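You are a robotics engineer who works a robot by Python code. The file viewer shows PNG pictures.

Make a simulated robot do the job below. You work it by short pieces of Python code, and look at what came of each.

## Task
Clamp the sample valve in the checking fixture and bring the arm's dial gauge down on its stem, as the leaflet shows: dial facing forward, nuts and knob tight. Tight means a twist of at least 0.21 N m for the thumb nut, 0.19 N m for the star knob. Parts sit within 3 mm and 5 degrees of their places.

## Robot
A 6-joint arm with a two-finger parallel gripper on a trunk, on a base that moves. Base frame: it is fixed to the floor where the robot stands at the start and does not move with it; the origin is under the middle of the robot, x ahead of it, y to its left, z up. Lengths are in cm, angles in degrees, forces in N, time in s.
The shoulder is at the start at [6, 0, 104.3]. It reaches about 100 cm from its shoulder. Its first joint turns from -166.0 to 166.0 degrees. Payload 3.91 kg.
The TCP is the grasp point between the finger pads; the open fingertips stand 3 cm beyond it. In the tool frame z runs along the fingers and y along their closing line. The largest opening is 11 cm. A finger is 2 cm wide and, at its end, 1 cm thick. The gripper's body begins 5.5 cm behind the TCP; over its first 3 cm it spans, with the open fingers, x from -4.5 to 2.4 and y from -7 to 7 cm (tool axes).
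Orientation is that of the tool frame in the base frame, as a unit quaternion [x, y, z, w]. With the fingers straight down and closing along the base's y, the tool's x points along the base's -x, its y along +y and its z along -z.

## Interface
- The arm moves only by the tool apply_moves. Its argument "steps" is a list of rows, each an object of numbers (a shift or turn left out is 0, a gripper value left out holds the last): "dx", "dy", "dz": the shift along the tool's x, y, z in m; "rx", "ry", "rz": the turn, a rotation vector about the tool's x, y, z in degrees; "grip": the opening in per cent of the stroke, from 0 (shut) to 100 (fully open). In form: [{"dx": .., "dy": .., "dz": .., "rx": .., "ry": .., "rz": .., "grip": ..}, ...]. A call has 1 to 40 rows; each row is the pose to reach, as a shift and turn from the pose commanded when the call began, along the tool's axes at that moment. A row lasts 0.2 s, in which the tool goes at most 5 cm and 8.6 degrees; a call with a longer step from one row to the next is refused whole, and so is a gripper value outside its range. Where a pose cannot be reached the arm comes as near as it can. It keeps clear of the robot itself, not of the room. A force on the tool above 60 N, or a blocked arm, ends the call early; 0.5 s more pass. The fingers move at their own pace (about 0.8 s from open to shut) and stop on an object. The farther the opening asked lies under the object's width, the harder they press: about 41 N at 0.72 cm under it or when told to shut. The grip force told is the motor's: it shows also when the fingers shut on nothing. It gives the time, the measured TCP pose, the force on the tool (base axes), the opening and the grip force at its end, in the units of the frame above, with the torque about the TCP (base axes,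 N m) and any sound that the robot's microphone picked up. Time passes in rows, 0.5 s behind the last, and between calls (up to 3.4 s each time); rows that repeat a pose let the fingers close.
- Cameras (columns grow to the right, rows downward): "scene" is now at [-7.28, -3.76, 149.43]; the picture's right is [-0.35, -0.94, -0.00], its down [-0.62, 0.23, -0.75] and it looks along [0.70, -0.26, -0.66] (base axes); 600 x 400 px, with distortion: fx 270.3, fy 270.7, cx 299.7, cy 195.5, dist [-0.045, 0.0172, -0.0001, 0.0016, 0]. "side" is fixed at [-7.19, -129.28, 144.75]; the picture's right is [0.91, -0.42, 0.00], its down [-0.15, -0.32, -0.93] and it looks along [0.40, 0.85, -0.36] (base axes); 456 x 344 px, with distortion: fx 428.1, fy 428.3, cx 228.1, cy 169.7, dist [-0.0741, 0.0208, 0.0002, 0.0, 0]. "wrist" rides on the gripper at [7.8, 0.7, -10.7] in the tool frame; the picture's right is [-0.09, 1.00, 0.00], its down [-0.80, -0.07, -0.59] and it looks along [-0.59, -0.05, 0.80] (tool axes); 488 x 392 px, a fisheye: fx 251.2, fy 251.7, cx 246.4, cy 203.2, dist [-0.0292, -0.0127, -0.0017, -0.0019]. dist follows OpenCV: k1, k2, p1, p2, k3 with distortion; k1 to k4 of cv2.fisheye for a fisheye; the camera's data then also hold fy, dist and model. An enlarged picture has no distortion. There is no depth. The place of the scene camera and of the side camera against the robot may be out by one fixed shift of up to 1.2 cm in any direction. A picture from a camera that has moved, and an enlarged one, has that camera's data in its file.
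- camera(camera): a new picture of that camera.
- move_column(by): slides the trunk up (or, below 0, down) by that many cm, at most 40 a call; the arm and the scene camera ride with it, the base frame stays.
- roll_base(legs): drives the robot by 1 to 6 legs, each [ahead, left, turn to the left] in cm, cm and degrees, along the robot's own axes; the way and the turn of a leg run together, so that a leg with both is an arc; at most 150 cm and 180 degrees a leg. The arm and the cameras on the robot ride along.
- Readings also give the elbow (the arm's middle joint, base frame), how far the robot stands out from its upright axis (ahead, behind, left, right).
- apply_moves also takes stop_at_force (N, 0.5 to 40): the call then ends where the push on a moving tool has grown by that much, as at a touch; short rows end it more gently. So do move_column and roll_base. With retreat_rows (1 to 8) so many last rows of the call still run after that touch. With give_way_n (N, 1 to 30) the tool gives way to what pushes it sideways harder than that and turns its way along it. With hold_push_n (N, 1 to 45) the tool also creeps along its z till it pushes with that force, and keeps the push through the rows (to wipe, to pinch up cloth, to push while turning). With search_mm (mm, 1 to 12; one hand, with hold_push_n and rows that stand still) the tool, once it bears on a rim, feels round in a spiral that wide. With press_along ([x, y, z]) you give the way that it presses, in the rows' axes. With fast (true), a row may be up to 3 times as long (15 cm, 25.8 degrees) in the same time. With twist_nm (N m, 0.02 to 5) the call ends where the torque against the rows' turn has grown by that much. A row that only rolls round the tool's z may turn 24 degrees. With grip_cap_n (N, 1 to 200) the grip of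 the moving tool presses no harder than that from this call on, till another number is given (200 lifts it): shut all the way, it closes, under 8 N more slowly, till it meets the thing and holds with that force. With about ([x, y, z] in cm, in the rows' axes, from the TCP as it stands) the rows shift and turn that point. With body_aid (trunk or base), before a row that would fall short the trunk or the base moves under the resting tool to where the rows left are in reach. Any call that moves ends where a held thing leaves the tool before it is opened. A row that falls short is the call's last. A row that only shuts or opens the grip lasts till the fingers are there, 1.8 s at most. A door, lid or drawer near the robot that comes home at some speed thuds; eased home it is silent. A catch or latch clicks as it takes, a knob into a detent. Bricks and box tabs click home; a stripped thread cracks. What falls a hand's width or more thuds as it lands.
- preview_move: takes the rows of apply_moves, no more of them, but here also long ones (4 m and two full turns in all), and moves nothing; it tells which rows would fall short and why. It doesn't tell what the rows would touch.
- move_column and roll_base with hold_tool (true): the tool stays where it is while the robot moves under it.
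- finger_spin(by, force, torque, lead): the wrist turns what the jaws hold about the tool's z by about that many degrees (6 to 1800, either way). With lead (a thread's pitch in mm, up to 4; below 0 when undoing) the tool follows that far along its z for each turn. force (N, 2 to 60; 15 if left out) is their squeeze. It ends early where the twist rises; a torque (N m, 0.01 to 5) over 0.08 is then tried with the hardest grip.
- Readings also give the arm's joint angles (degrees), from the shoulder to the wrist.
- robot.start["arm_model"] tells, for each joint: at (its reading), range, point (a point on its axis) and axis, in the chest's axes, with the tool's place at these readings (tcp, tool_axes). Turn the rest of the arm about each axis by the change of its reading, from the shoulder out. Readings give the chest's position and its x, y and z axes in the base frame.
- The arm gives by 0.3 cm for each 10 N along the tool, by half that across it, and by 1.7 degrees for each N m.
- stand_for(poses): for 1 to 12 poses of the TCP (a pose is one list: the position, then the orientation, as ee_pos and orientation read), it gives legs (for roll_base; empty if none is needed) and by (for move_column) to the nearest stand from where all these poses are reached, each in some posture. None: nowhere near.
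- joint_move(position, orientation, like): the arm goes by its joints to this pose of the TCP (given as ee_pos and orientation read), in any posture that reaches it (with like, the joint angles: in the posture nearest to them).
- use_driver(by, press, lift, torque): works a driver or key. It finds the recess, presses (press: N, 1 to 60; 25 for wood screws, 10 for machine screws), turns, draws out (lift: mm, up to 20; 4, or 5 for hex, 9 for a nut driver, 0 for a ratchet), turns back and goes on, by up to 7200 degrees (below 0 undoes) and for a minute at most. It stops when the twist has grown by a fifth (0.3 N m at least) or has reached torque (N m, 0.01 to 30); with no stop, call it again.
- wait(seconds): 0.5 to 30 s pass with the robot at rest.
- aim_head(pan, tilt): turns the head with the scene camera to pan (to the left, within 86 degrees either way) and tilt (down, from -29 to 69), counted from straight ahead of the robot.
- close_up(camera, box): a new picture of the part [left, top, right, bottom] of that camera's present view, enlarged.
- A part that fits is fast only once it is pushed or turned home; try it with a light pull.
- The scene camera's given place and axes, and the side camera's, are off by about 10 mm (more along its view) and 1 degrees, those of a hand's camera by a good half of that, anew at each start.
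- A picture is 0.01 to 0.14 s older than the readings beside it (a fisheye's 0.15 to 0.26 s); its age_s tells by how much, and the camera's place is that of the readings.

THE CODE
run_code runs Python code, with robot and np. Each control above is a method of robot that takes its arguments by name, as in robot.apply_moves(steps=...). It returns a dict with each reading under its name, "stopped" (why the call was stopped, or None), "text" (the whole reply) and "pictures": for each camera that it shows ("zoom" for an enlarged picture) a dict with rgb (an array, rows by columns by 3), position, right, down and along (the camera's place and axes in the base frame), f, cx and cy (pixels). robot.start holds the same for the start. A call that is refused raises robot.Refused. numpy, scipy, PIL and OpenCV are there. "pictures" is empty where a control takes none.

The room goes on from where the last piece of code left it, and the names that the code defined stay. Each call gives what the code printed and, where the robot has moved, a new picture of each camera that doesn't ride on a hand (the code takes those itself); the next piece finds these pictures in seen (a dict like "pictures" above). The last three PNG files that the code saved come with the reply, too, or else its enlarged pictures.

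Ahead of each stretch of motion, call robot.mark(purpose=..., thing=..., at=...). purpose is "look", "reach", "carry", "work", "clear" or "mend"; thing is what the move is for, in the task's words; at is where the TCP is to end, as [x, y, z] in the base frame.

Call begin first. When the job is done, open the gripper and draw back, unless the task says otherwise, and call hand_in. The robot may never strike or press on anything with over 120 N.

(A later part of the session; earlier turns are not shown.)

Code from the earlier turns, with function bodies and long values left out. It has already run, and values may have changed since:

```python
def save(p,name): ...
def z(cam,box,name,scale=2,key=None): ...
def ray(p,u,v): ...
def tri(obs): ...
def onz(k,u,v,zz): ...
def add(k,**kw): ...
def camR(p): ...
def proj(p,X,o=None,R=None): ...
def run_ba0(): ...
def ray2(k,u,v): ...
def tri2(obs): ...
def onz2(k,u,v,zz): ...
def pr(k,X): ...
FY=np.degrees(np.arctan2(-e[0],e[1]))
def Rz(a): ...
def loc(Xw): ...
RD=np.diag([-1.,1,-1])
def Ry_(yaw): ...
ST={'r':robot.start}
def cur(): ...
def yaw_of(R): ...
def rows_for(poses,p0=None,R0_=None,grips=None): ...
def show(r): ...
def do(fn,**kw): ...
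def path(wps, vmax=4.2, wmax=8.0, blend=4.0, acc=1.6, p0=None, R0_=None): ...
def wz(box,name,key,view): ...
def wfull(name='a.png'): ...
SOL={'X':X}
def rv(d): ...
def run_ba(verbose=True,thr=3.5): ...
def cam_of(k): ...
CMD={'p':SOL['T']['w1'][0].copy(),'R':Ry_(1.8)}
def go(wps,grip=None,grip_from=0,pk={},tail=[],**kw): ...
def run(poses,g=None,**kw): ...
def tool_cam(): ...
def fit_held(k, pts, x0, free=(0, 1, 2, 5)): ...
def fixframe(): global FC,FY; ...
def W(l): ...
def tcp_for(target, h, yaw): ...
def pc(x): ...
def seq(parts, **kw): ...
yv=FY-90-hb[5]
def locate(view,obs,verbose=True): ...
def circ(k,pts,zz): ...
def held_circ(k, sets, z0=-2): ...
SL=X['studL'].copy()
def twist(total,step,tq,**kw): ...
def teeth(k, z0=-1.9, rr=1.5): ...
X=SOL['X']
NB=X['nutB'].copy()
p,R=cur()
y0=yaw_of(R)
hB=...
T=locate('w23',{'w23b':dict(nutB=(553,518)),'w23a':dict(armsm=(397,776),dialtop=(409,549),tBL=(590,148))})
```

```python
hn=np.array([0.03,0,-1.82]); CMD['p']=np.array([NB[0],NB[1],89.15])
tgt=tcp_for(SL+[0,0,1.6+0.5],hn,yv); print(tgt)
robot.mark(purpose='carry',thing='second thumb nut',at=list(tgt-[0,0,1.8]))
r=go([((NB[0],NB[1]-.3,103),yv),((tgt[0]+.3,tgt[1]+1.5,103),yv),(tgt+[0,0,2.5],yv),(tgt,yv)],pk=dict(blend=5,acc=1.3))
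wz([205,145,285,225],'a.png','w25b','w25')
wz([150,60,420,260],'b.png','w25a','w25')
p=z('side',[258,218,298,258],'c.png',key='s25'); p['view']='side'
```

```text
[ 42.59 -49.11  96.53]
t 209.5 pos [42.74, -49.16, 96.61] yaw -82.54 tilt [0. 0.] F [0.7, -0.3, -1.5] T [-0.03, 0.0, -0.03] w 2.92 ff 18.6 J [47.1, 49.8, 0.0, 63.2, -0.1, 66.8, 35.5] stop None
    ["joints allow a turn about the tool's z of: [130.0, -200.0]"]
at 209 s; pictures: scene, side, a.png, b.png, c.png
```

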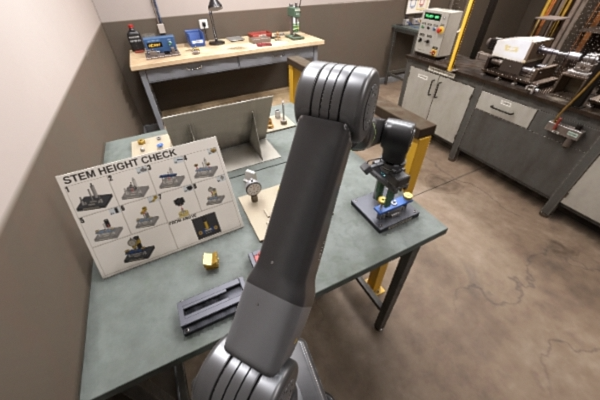

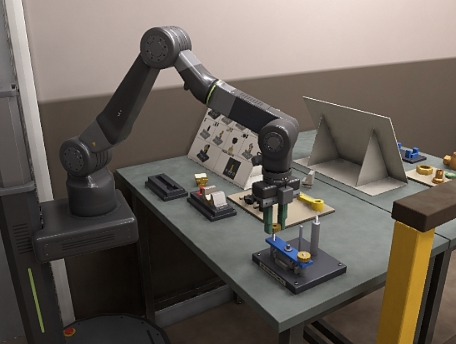

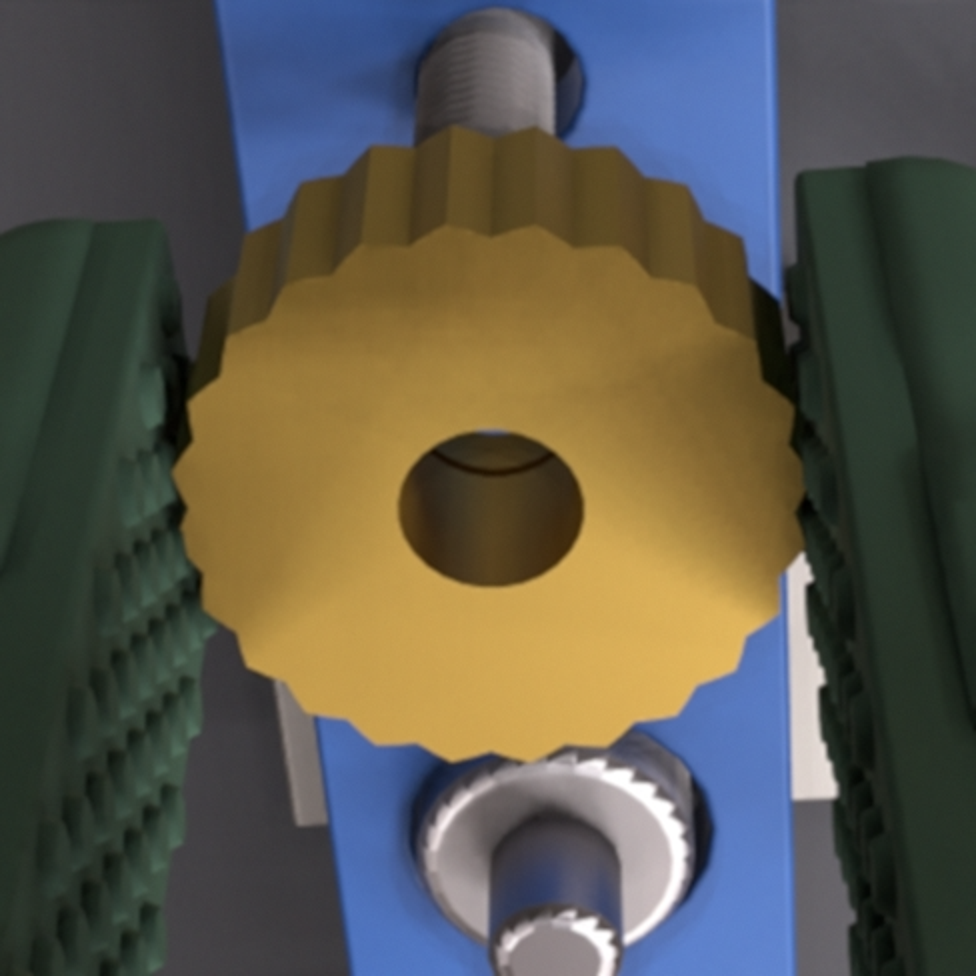

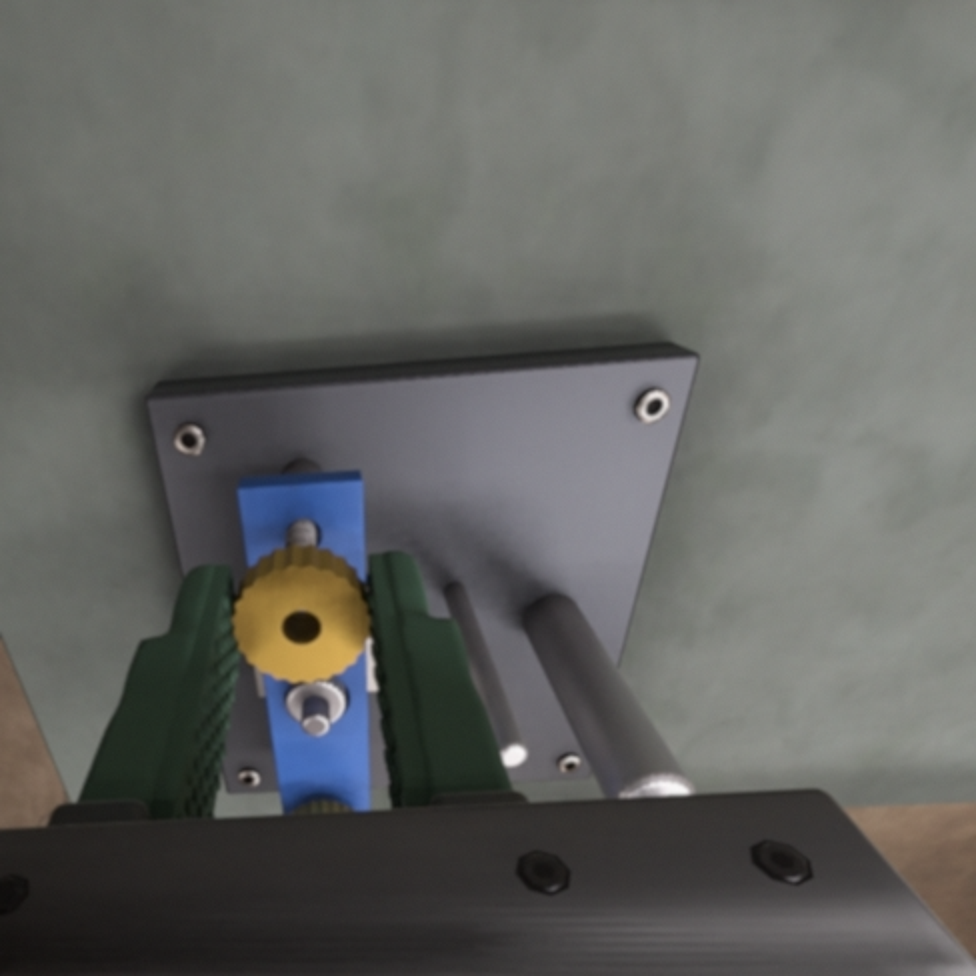

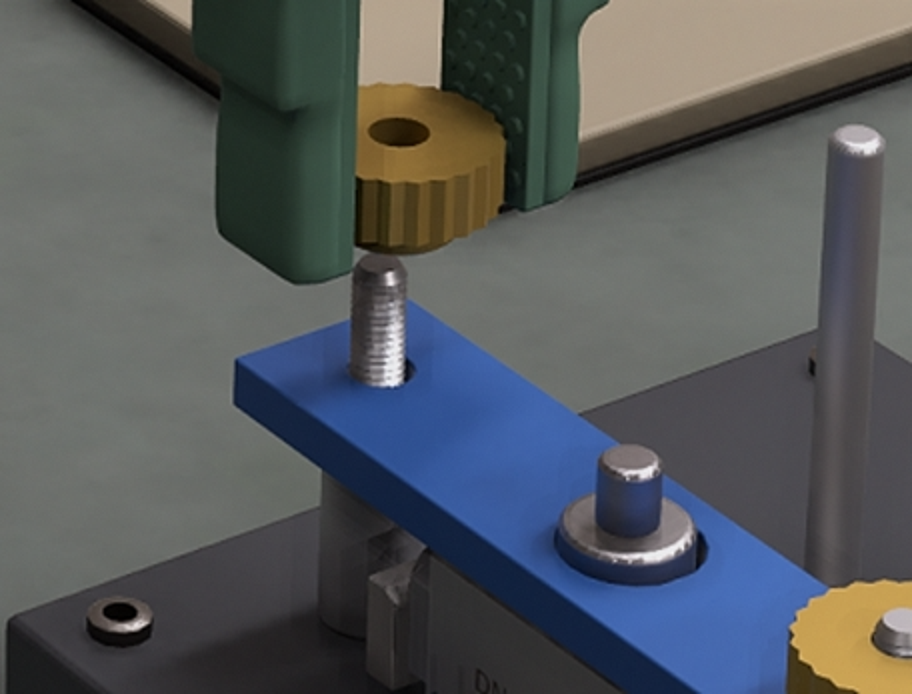

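```python
hn=held_circ('w25b',[(1.5,0,[(448,224),(537,225),(621,245),(362,245),(286,282),(227,336),(187,402),(172,472),(203,612),(246,666),(306,712),(376,745),(453,762),(531,763),(607,747),(678,716),(737,671),(779,613),(795,404)]),(.438,0,[(399,509),(585,508),(491,430),(492,587)])])
T=locate('w25',{'w25a':dict(FL=(188,439),BL=(654,405),BR=(570,764),FR=(248,778),pin=(514,754),cFL=(149,399),cBL=(698,356))})
n=T[0]+T[1]@RD@hn; print('nut-stud',n-SL, pr('s25',n),pr('s25',SL))
q=tri2([('w25b',492,510),('s25',399,131)]); print(q[0]-SL,q[1])
```

```text
held [ 0.06 -0.01 -1.77] maxres 0.008
w25 tcp [ 42.68 -49.31  96.85] yaw -82.57 tilt [ 0.02 -0.03] cmd [ 42.59 -49.11  96.53] res [ 0.8  0.2 -0.1  0.5  0.1 -0.1  1.   1.  -0.4  0.3 -1.  -1.6 -0.1  0.2]
nut-stud [ 0.09 -0.23  2.46] [[396.18 115.11]] [[377.85 262.43]]
[ 0.08 -0.35  2.27] [0.01, 0.01]
at 209 s; pictures: none, as the robot has not moved
```

```python
off=np.array([0.085,-0.30,2.33])
CMD['p']=SL+off-Rz(-82.57)@hn
tgt=tcp_for(SL+[0,0,1.6],hn,yv); print(CMD['p'],tgt)
poses=[(tgt+[0,0,h],Ry_(yv)) for h in [.6,.45,.3,.15,0,-.15,-.3,-.5,-.7,-.9,-1.05,-1.17,-1.28,-1.38,-1.48,-1.58]]
r=run(poses,stop_at_force=3.5)
wz([205,145,285,225],'a.png','w26b','w26')
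p=z('side',[258,218,298,258],'b.png',key='s26'); p['view']='side'
```

```text
[ 42.68 -49.38  96.71] [ 42.59 -49.08  95.98]
t 211.5 pos [42.7, -49.0, 95.76] yaw -82.54 tilt [-0.08 -0.09] F [-0.2, -2.3, 0.0] T [-0.03, 0.05, -0.01] w 2.92 ff 18.5 J [47.0, 50.1, 0.0, 64.2, -0.2, 65.5, 35.7] stop stopped in row 7: the force on the tool changed by as much as was asked; the commanded pose now lies on the row's line, as far along as the tool got
    ["joints allow a turn about the tool's z of: [130.0, -200.0]", "stopped in row 7: the force on the tool changed by as much as was asked; the commanded pose now lies on the row's line, as far along as the tool got"]
at 211 s; pictures: scene, side, a.png, b.png
```

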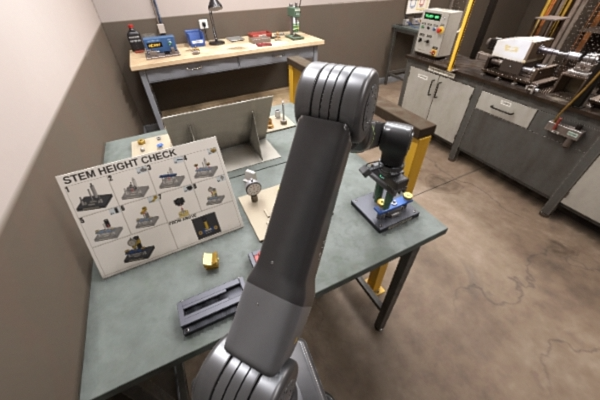

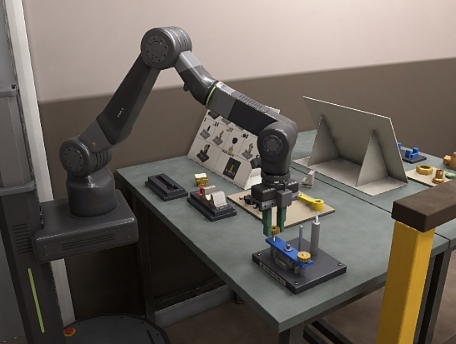

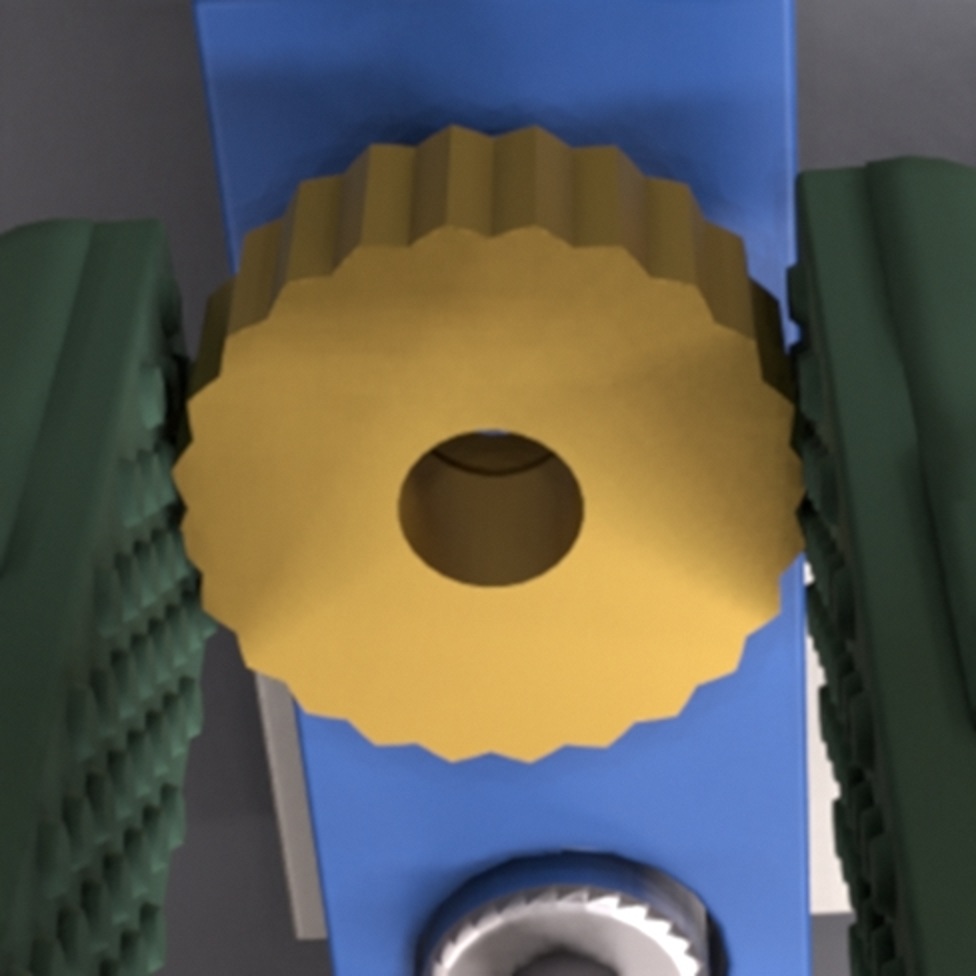

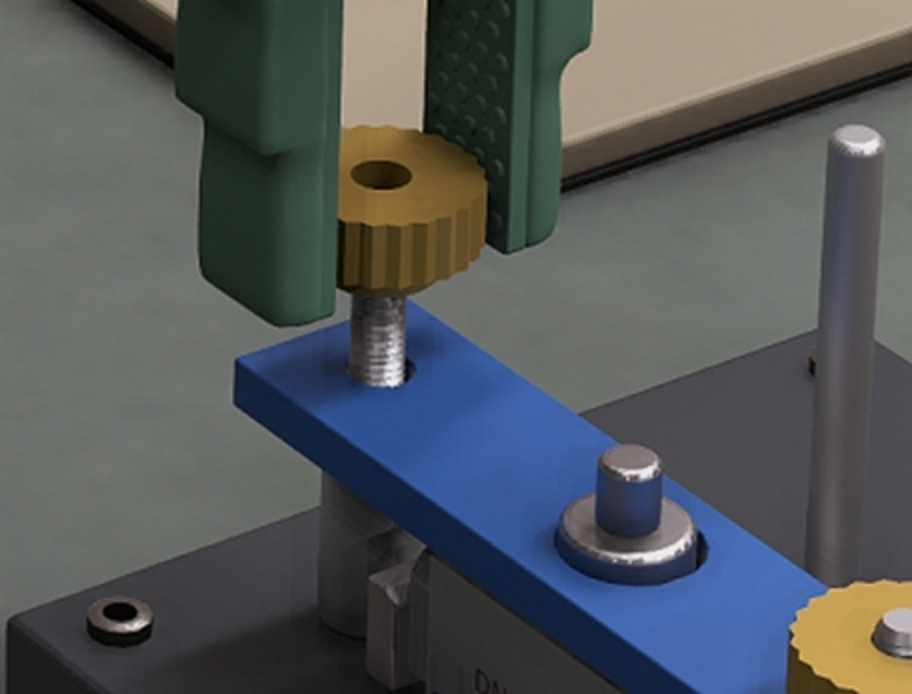

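```python
CMD['R']=Ry_(yv); p0=CMD['p']+[-0.02,-0.07,0]
poses=[(p0-[0,0,h],Ry_(yv)) for h in [.05,.2,.4,.6,.75,.88,1.0,1.1,1.2,1.3,1.4]]
r=run(poses,stop_at_force=4)
wz([205,145,285,225],'a.png','w27b','w27')
p=z('side',[258,218,298,258],'b.png',key='s27'); p['view']='side'
```

```text
t 213.9 pos [42.69, -49.09, 94.71] yaw -82.54 tilt [-0.08 -0.09] F [-2.2, -1.2, 0.2] T [-0.03, 0.07, -0.03] w 2.92 ff 19.1 J [47.0, 51.0, 0.0, 64.5, -0.2, 64.3, 35.6] stop stopped in row 10: the force on the tool changed by as much as was asked; the commanded pose now lies on the row's line, as far along as the tool got
    ["joints allow a turn about the tool's z of: [130.0, -200.0]", "stopped in row 10: the force on the tool changed by as much as was asked; the commanded pose now lies on the row's line, as far along as the tool got"]
at 214 s; pictures: scene, side, a.png, b.png
```

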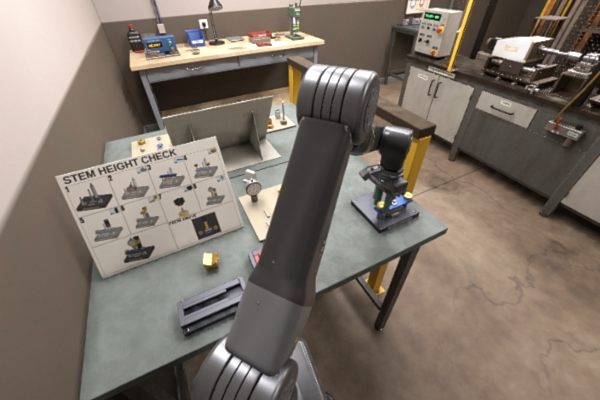

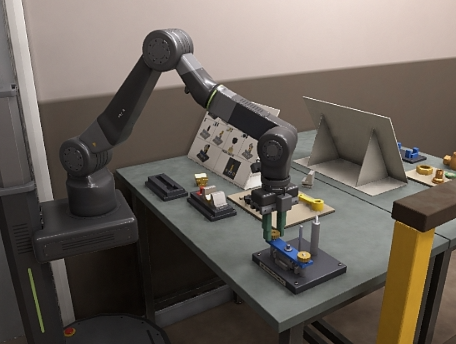

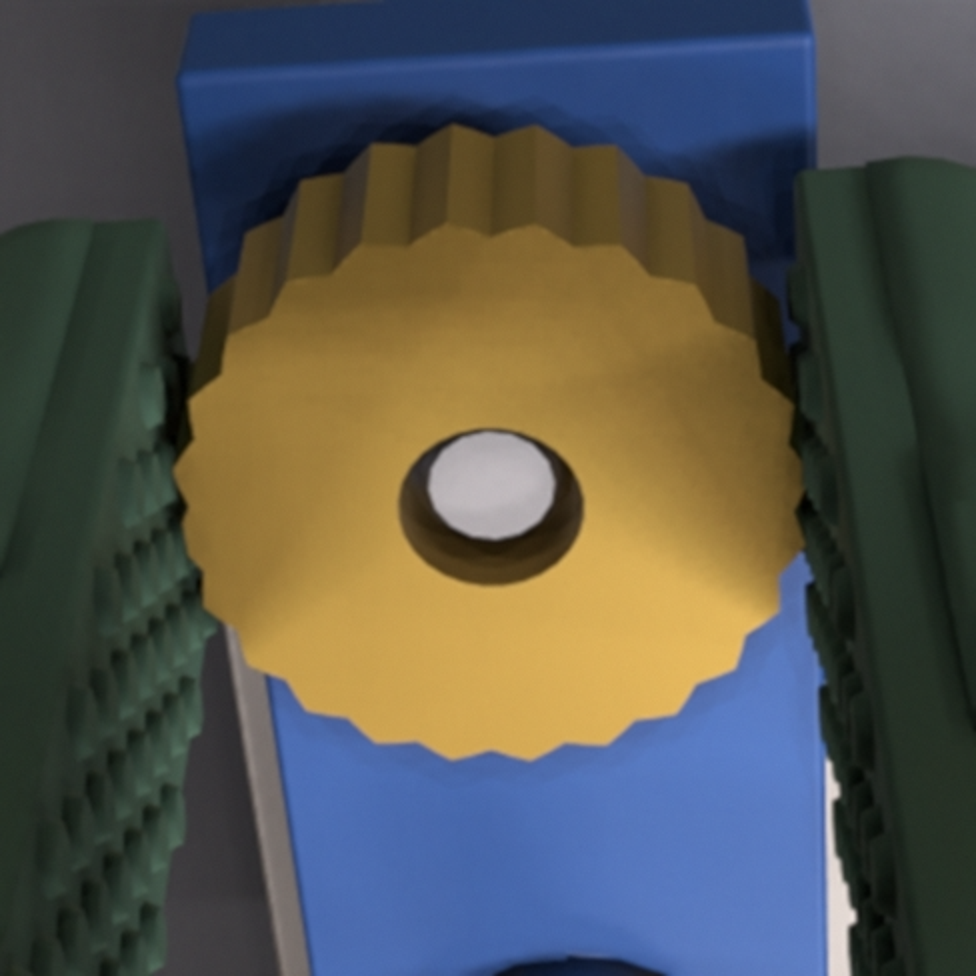

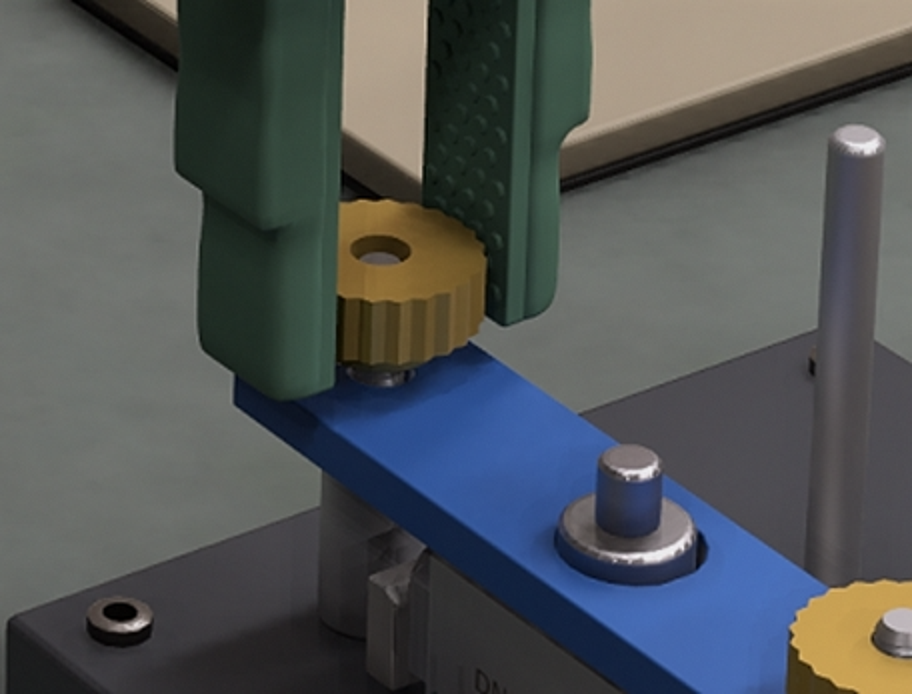

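```python
def prof(total,vmax=22,acc=8):
    n=1;T=abs(total)
    while True:
        v=np.array([min(vmax,acc*(i+.7),acc*(n-i-.3)) for i in range(n)])
        if v.sum()>=T: break
        n+=1
    return np.cumsum(v)/v.sum()*total
def turn(total,tq=0.1,vmax=22,lead=.125,shift=(0,0,0),**kw):
    a=prof(total,vmax); d=CMD['R'].T@np.array(shift,float)/100
    rows=[dict(dx=round(d[0]*x/total,6),dy=round(d[1]*x/total,6),dz=round(lead/100*x/360,6),rz=round(x,3)) for x in a]
    j0=ST['r']['joint angles'][6]
    r=do('apply_moves',steps=rows,twist_nm=tq,**kw)
    dj=r['joint angles'][6]-j0
    if r['stopped']: CMD['p'],CMD['R']=cur()
    else: CMD['p']=CMD['p']+np.array(shift)-[0,0,lead*total/360]; CMD['R']=CMD['R']@rv([0,0,total])
    return dj,r['stopped']
def back(total,opening,**kw):
    rows=[dict(grip=pc(opening))]+[dict(rz=round(-x,3)) for x in prof(total,23,10)]+[dict(rz=-total,grip=0)]
    r=do('apply_moves',steps=rows,**kw); CMD['R']=CMD['R']@rv([0,0,-total]); return r
CMD['R']=Ry_(yv)
robot.mark(purpose='work',thing='second thumb nut',at=[42.6,-49.13,94.15])
tot=0
try:
    dj,st=turn(122,0.12,shift=(-.04,-.07,0)); tot+=dj
except robot.Refused as e: print('refused',e)
print(tot)
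print(robot.preview_move(steps=[dict(rz=round(-x,3)) for x in prof(315,23,10)])['text'])
wz([205,145,285,225],'a.png','w28b','w28')
```

```text
t 215.9 pos [42.7, -49.12, 94.67] yaw 155.51 tilt [0.02 0.11] F [3.6, 1.5, 0.4] T [-0.04, -0.01, 0.03] w 2.92 ff 18.7 J [47.2, 51.0, 0.0, 64.4, 0.1, 64.4, 157.4] stop None
    ["joints allow a turn about the tool's z of: [10.0, -330.0]"]
121.80000000000001
every row is in reach
at 216 s; pictures: scene, side, a.png
```

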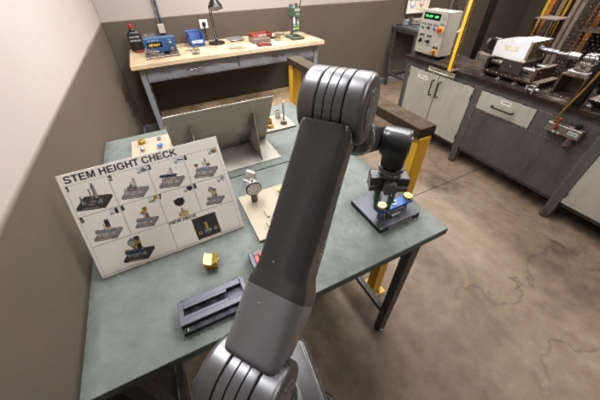

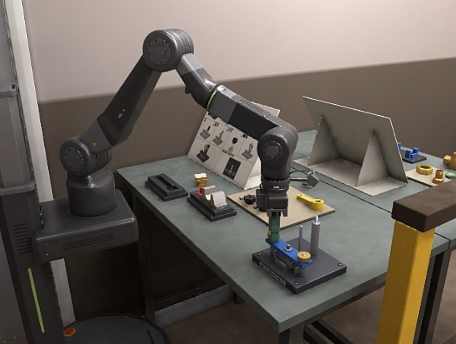

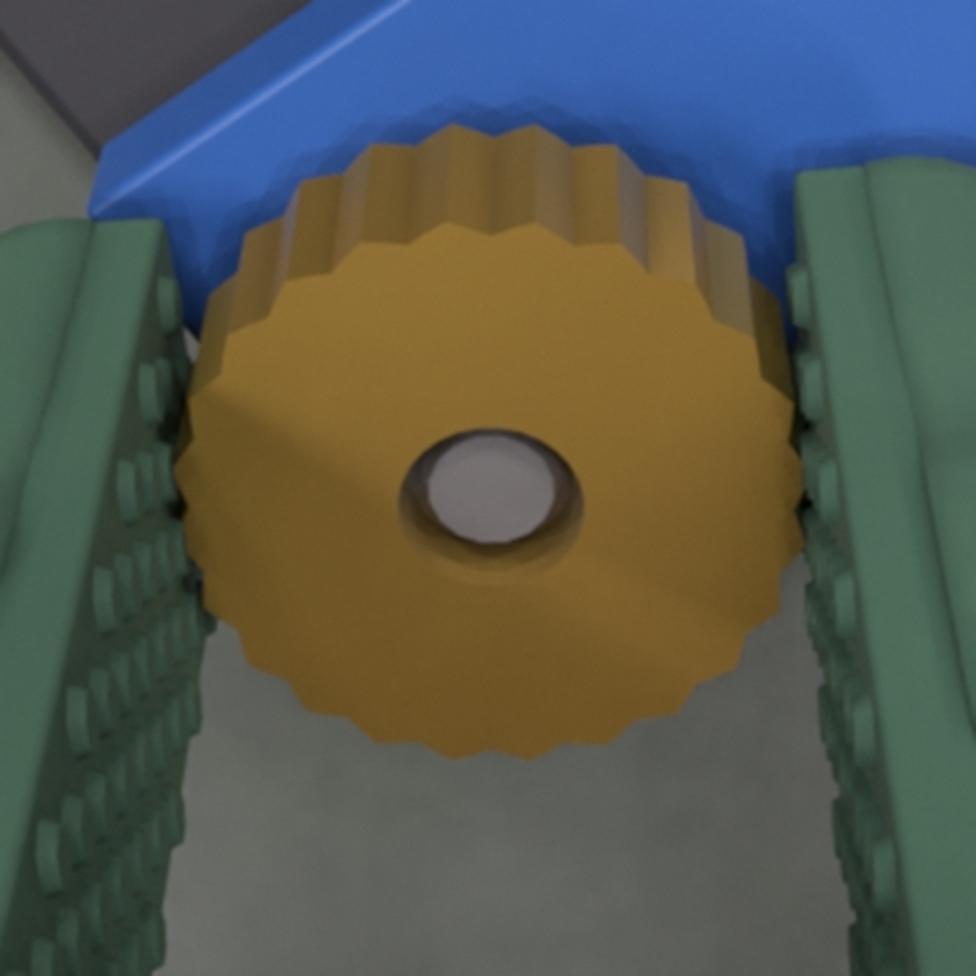

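```python
for i in range(4):
    back(315,3.8)
    dj,st=turn(315,0.12,shift=(0,.03 if i==0 else 0,0)); tot+=dj; print('total',tot)
    if st: break
wz([205,145,285,225],'a.png','w29b','w29')
p=z('scene',[370,185,400,215],'b.png',key='c29'); p['view']='scene1'
```

```text
t 220.8 pos [42.6, -49.13, 94.54] yaw 110.36 tilt [-0.13 -0.19] F [-0.5, -0.4, 0.4] T [-0.02, 0.01, 0.07] w 2.87 ff 19.1 J [47.1, 51.2, 0.0, 64.3, -0.3, 64.5, -157.4] stop None
    ["joints allow a turn about the tool's z of: [330.0, -10.0]"]
t 224.6 pos [42.71, -49.04, 94.53] yaw 155.18 tilt [ 0.11 -0.02] F [1.8, -1.3, -0.1] T [-0.05, -0.05, 0.0] w 2.84 ff 18.2 J [47.1, 51.1, 0.0, 64.5, 0.0, 64.2, 157.6] stop None
    ["joints allow a turn about the tool's z of: [10.0, -330.0]"]
total 436.8
t 229.5 pos [42.63, -49.04, 94.54] yaw 110.52 tilt [0.13 0.19] F [0.1, 1.6, 0.2] T [-0.01, 0.01, 0.02] w 2.92 ff 19.0 J [47.2, 51.2, 0.0, 64.4, 0.1, 64.4, -157.8] stop None
    ["joints allow a turn about the tool's z of: [330.0, -10.0]"]
t 233.4 pos [42.56, -49.16, 94.44] yaw 155.18 tilt [-0.11  0.02] F [-0.6, 1.3, -0.4] T [0.13, -0.08, 0.01] w 2.92 ff 19.7 J [47.1, 51.3, 0.0, 64.4, -0.1, 64.3, 157.7] stop None
    ["joints allow a turn about the tool's z of: [10.0, -330.0]"]
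total 752.3
t 238.5 pos [42.63, -49.13, 94.35] yaw 110.27 tilt [0.16 0.03] F [0.4, 2.0, 0.4] T [0.0, -0.05, 0.0] w 2.83 ff 19.0 J [47.2, 51.2, 0.0, 64.4, 0.1, 64.3, -157.6] stop None
    ["joints allow a turn about the tool's z of: [330.0, -10.0]"]
t 242.3 pos [42.55, -49.07, 94.26] yaw 155.40 tilt [0.02 0.11] F [0.2, 2.9, 2.5] T [0.01, -0.05, 0.04] w 2.84 ff 18.7 J [47.2, 51.4, 0.0, 64.3, 0.1, 64.2, 157.4] stop None
    ["joints allow a turn about the tool's z of: [10.0, -330.0]"]
total 1067.3
t 247.4 pos [42.63, -49.08, 94.19] yaw 110.36 tilt [ 0.12 -0.22] F [-0.7, -0.1, -0.3] T [0.04, 0.07, 0.02] w 2.91 ff 19.3 J [47.1, 51.2, 0.0, 64.8, -0.1, 63.7, -157.3] stop None
    ["joints allow a turn about the tool's z of: [330.0, -10.0]"]
t 251.2 pos [42.66, -49.0, 94.16] yaw 155.65 tilt [ 0. -0.] F [-0.7, 0.1, -1.0] T [-0.03, -0.02, 0.02] w 2.91 ff 19.5 J [47.1, 51.4, 0.0, 64.5, 0.0, 64.0, 157.3] stop None
    ["joints allow a turn about the tool's z of: [10.0, -330.0]"]
total 1381.9
at 251 s; pictures: scene, side, a.png, b.png
```

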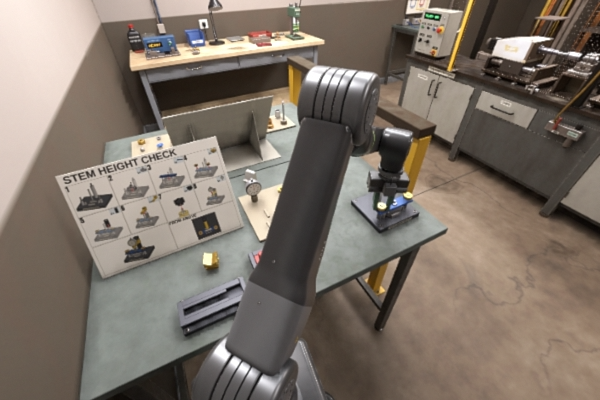

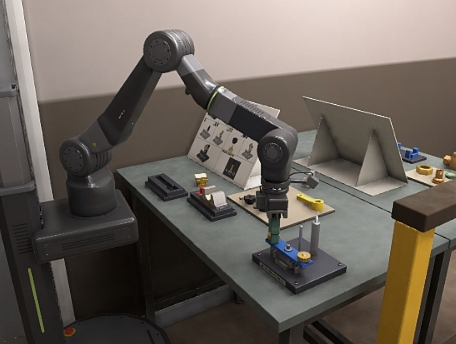

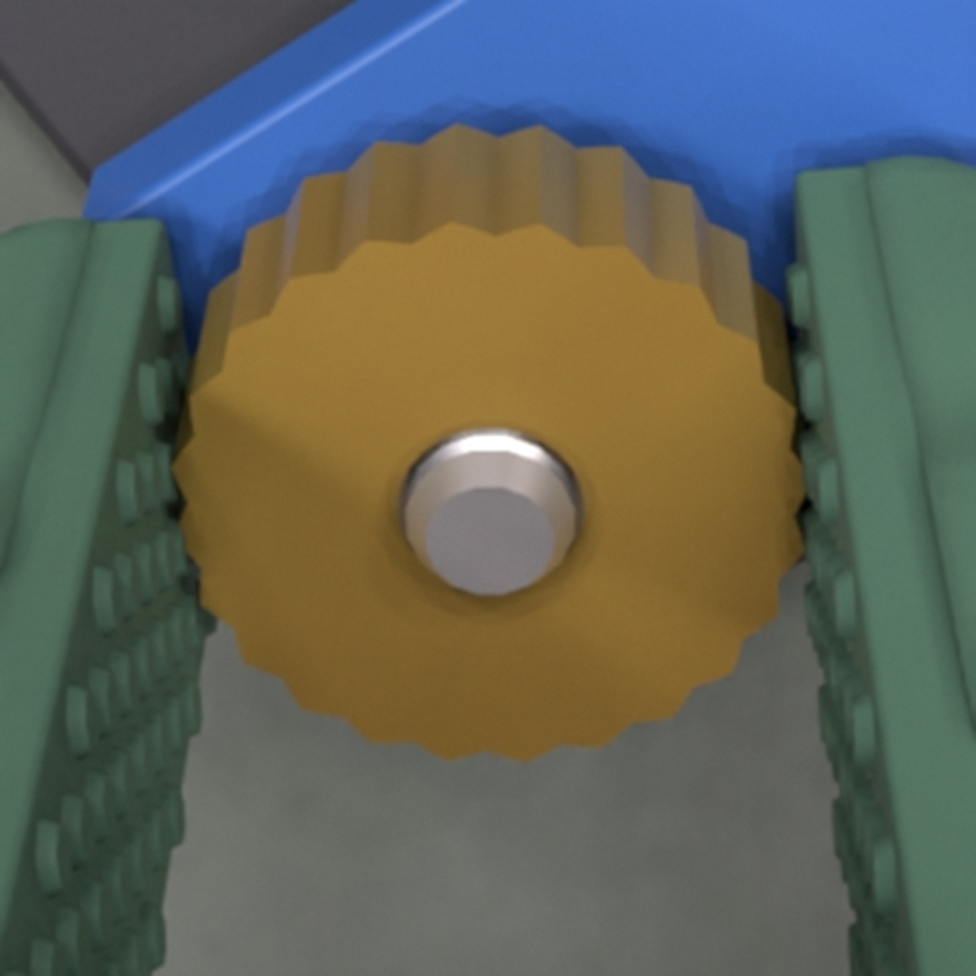

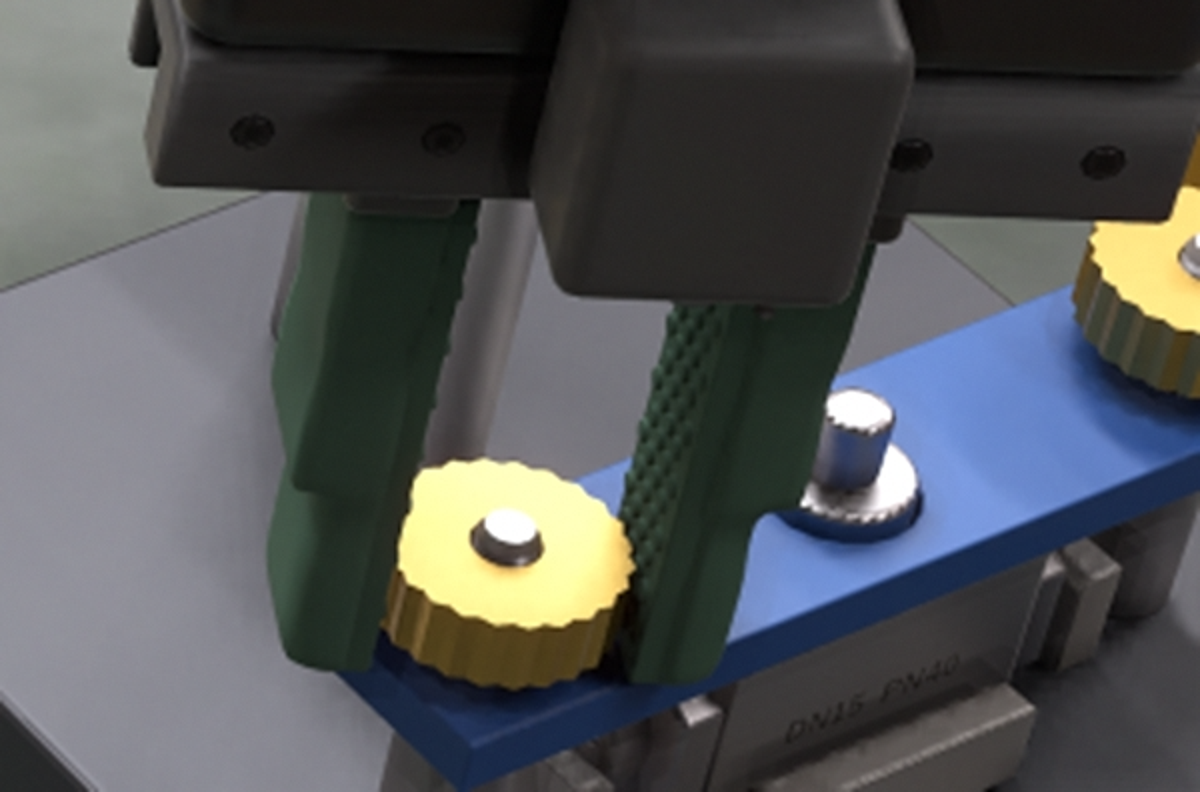

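```python
back(195,3.8,grip_cap_n=200)
wz([205,145,285,225],'a.png','w30b','w30')
dj,st=turn(110,0.36,vmax=3.0); tot+=dj; print('total',tot)
wz([205,145,285,225],'b.png','w31b','w31')
```

```text
t 255.1 pos [42.63, -49.07, 94.22] yaw -9.29 tilt [0.12 0.1 ] F [-0.7, 0.7, 0.1] T [0.02, 0.02, 0.0] w 2.82 ff 41.4 J [47.3, 51.2, 0.0, 64.7, 0.2, 63.8, -38.0] stop None
    ["joints allow a turn about the tool's z of: [210.0, -130.0]"]
t 262.8 pos [42.74, -49.02, 94.16] yaw -118.98 tilt [ 0.41 -0.02] F [-1.2, 2.7, 1.3] T [-0.01, 0.01, 0.22] w 2.82 ff 41.2 J [47.2, 51.3, 0.0, 64.8, 0.3, 63.6, 71.7] stop None
    ["joints allow a turn about the tool's z of: [100.0, -240.0]"]
total 1491.6000000000001
at 263 s; pictures: scene, side, a.png, b.png
```

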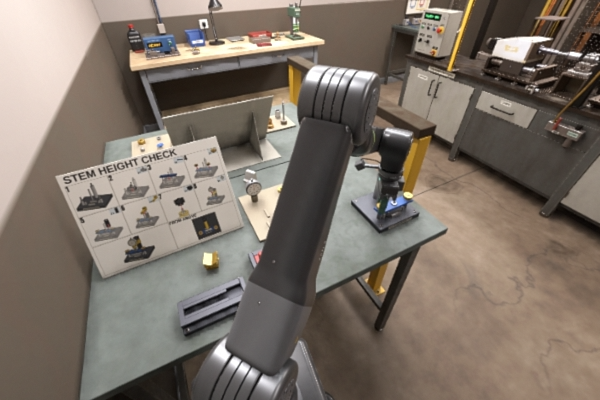

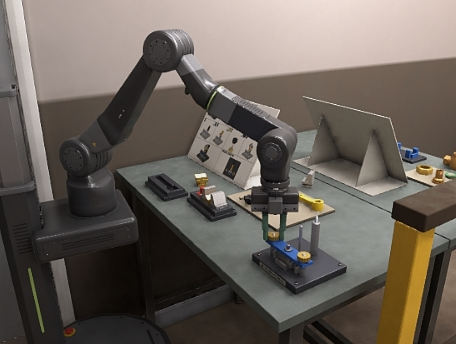

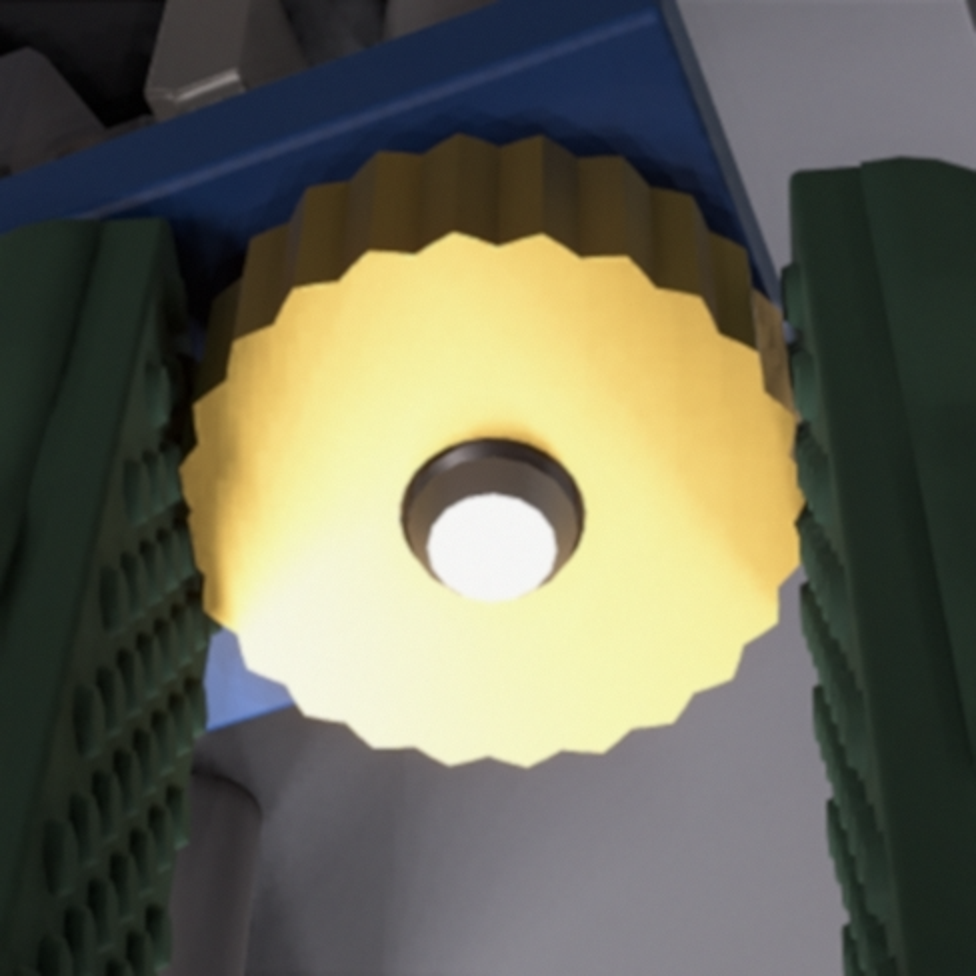

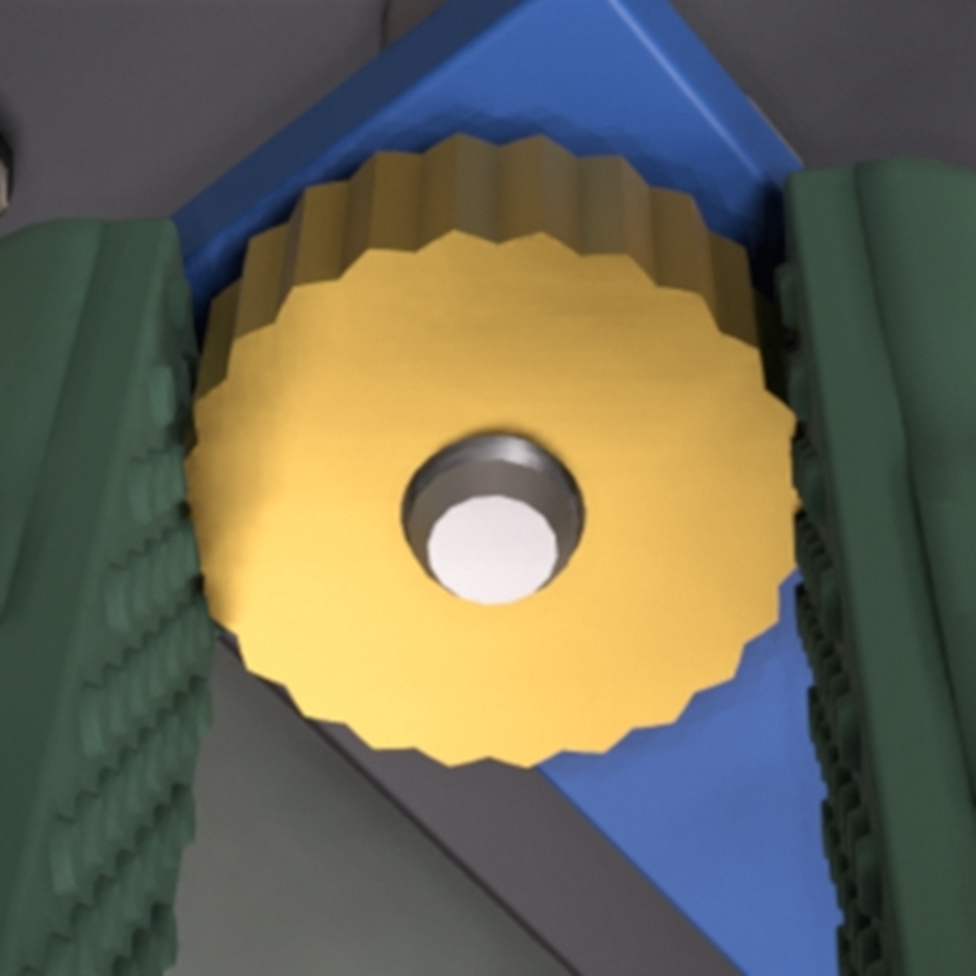

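```python
r=do('wait',seconds=0.5); b=r['wrist_torque'][2]
dj,st=turn(45,round(0.37-max(b,0)*0.8,2),vmax=1.5); tot+=dj; print('total',tot)
wz([205,145,285,225],'b.png','w32b','w32')
```

```text
t 263.3 pos [42.74, -49.02, 94.16] yaw -119.17 tilt [ 0.41 -0.02] F [0.8, 3.7, -0.6] T [-0.05, -0.08, 0.17] w 2.82 ff 41.6 J [47.2, 51.3, 0.0, 64.8, 0.3, 63.6, 71.9] stop None
    ['mean force: [-0.25, 2.93, -0.03]']
t 271.1 pos [42.76, -49.05, 94.15] yaw -154.82 tilt [ 0.19 -0.31] F [0.2, 2.2, -1.0] T [-0.05, 0.01, -0.08] w 2.82 ff 41.1 J [47.1, 51.3, 0.0, 64.8, 0.0, 63.5, 107.7] stop stopped in row 25: the torque grew by the amount asked; the commanded pose is now the measured one
    ["joints allow a turn about the tool's z of: [60.0, -280.0]", 'stopped in row 25: the torque grew by the amount asked; the commanded pose is now the measured one']
total 1527.4
at 271 s; pictures: scene, side, b.png
```

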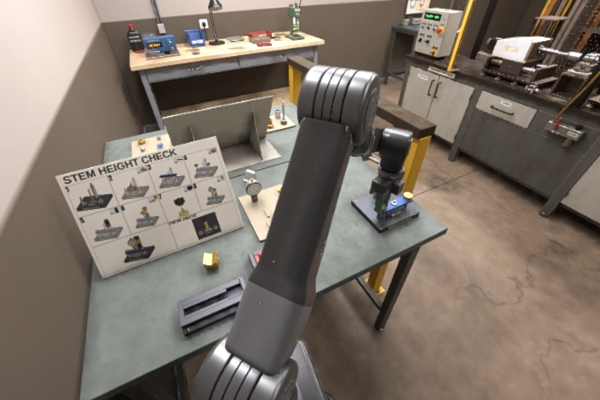

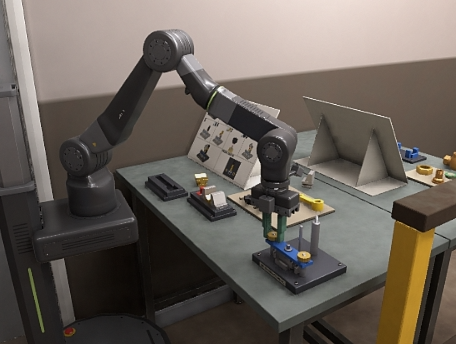

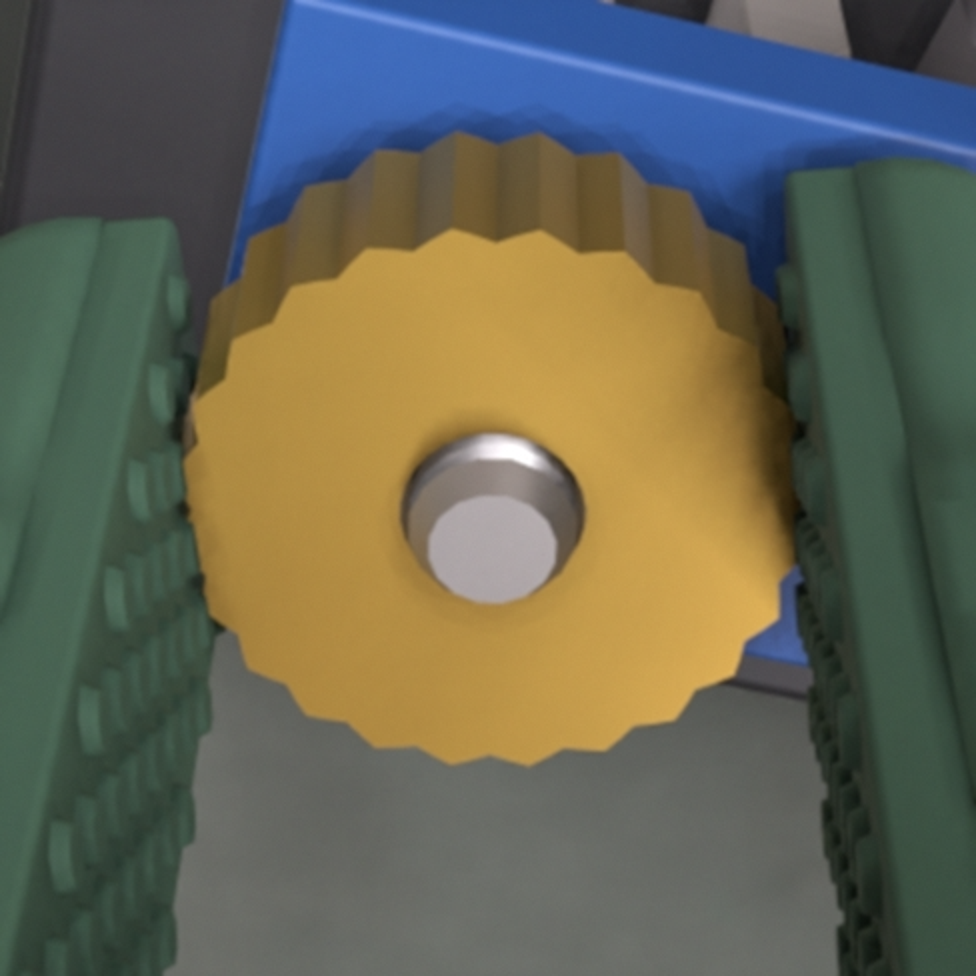

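```python
X=SOL['X']; SV=np.array([53.66,-25.0,92.28]); ys=FY-180
p,R=cur(); CMD['p'],CMD['R']=p,R; y0=yaw_of(R)
robot.mark(purpose='clear',thing='second thumb nut',at=[p[0],p[1],102])
seq([('grip',4.4)])
robot.mark(purpose='reach',thing='spacer sleeve',at=[SV[0],SV[1],93.0])
r=go([((p[0],p[1],103.5),y0),((SV[0]-.3,SV[1]-1,103),ys),((SV[0],SV[1],96.3),ys)],pk=dict(blend=5,acc=1.3),grip=4.8,grip_from=.4)
wfull()
wz([195,110,295,210],'b.png','w33b','w33')
```

```text
t 271.8 pos [42.72, -49.12, 94.16] yaw -154.46 tilt [ 0.27 -0.17] F [0.3, 1.0, -1.1] T [0.0, -0.01, 0.01] w 4.43 ff 0.1 J [47.1, 51.4, 0.0, 64.6, 0.0, 63.6, 107.2] stop None
    ['mean force: [-0.32, 1.4, -0.25]', "joints allow a turn about the tool's z of: [60.0, -280.0]"]
t 275.6 pos [53.58, -24.89, 96.28] yaw -172.78 tilt [ 0.01 -0.11] F [-0.5, 0.2, 1.3] T [0.01, 0.0, 0.0] w 4.84 ff 0.0 J [20.6, 41.7, 0.0, 79.4, -0.1, 58.7, 152.2] stop None
    ["joints allow a turn about the tool's z of: [20.0, -320.0]"]
cam in tool [  7.8    0.77 -10.5 ]
at 276 s; pictures: scene, side, a.png, b.png
```

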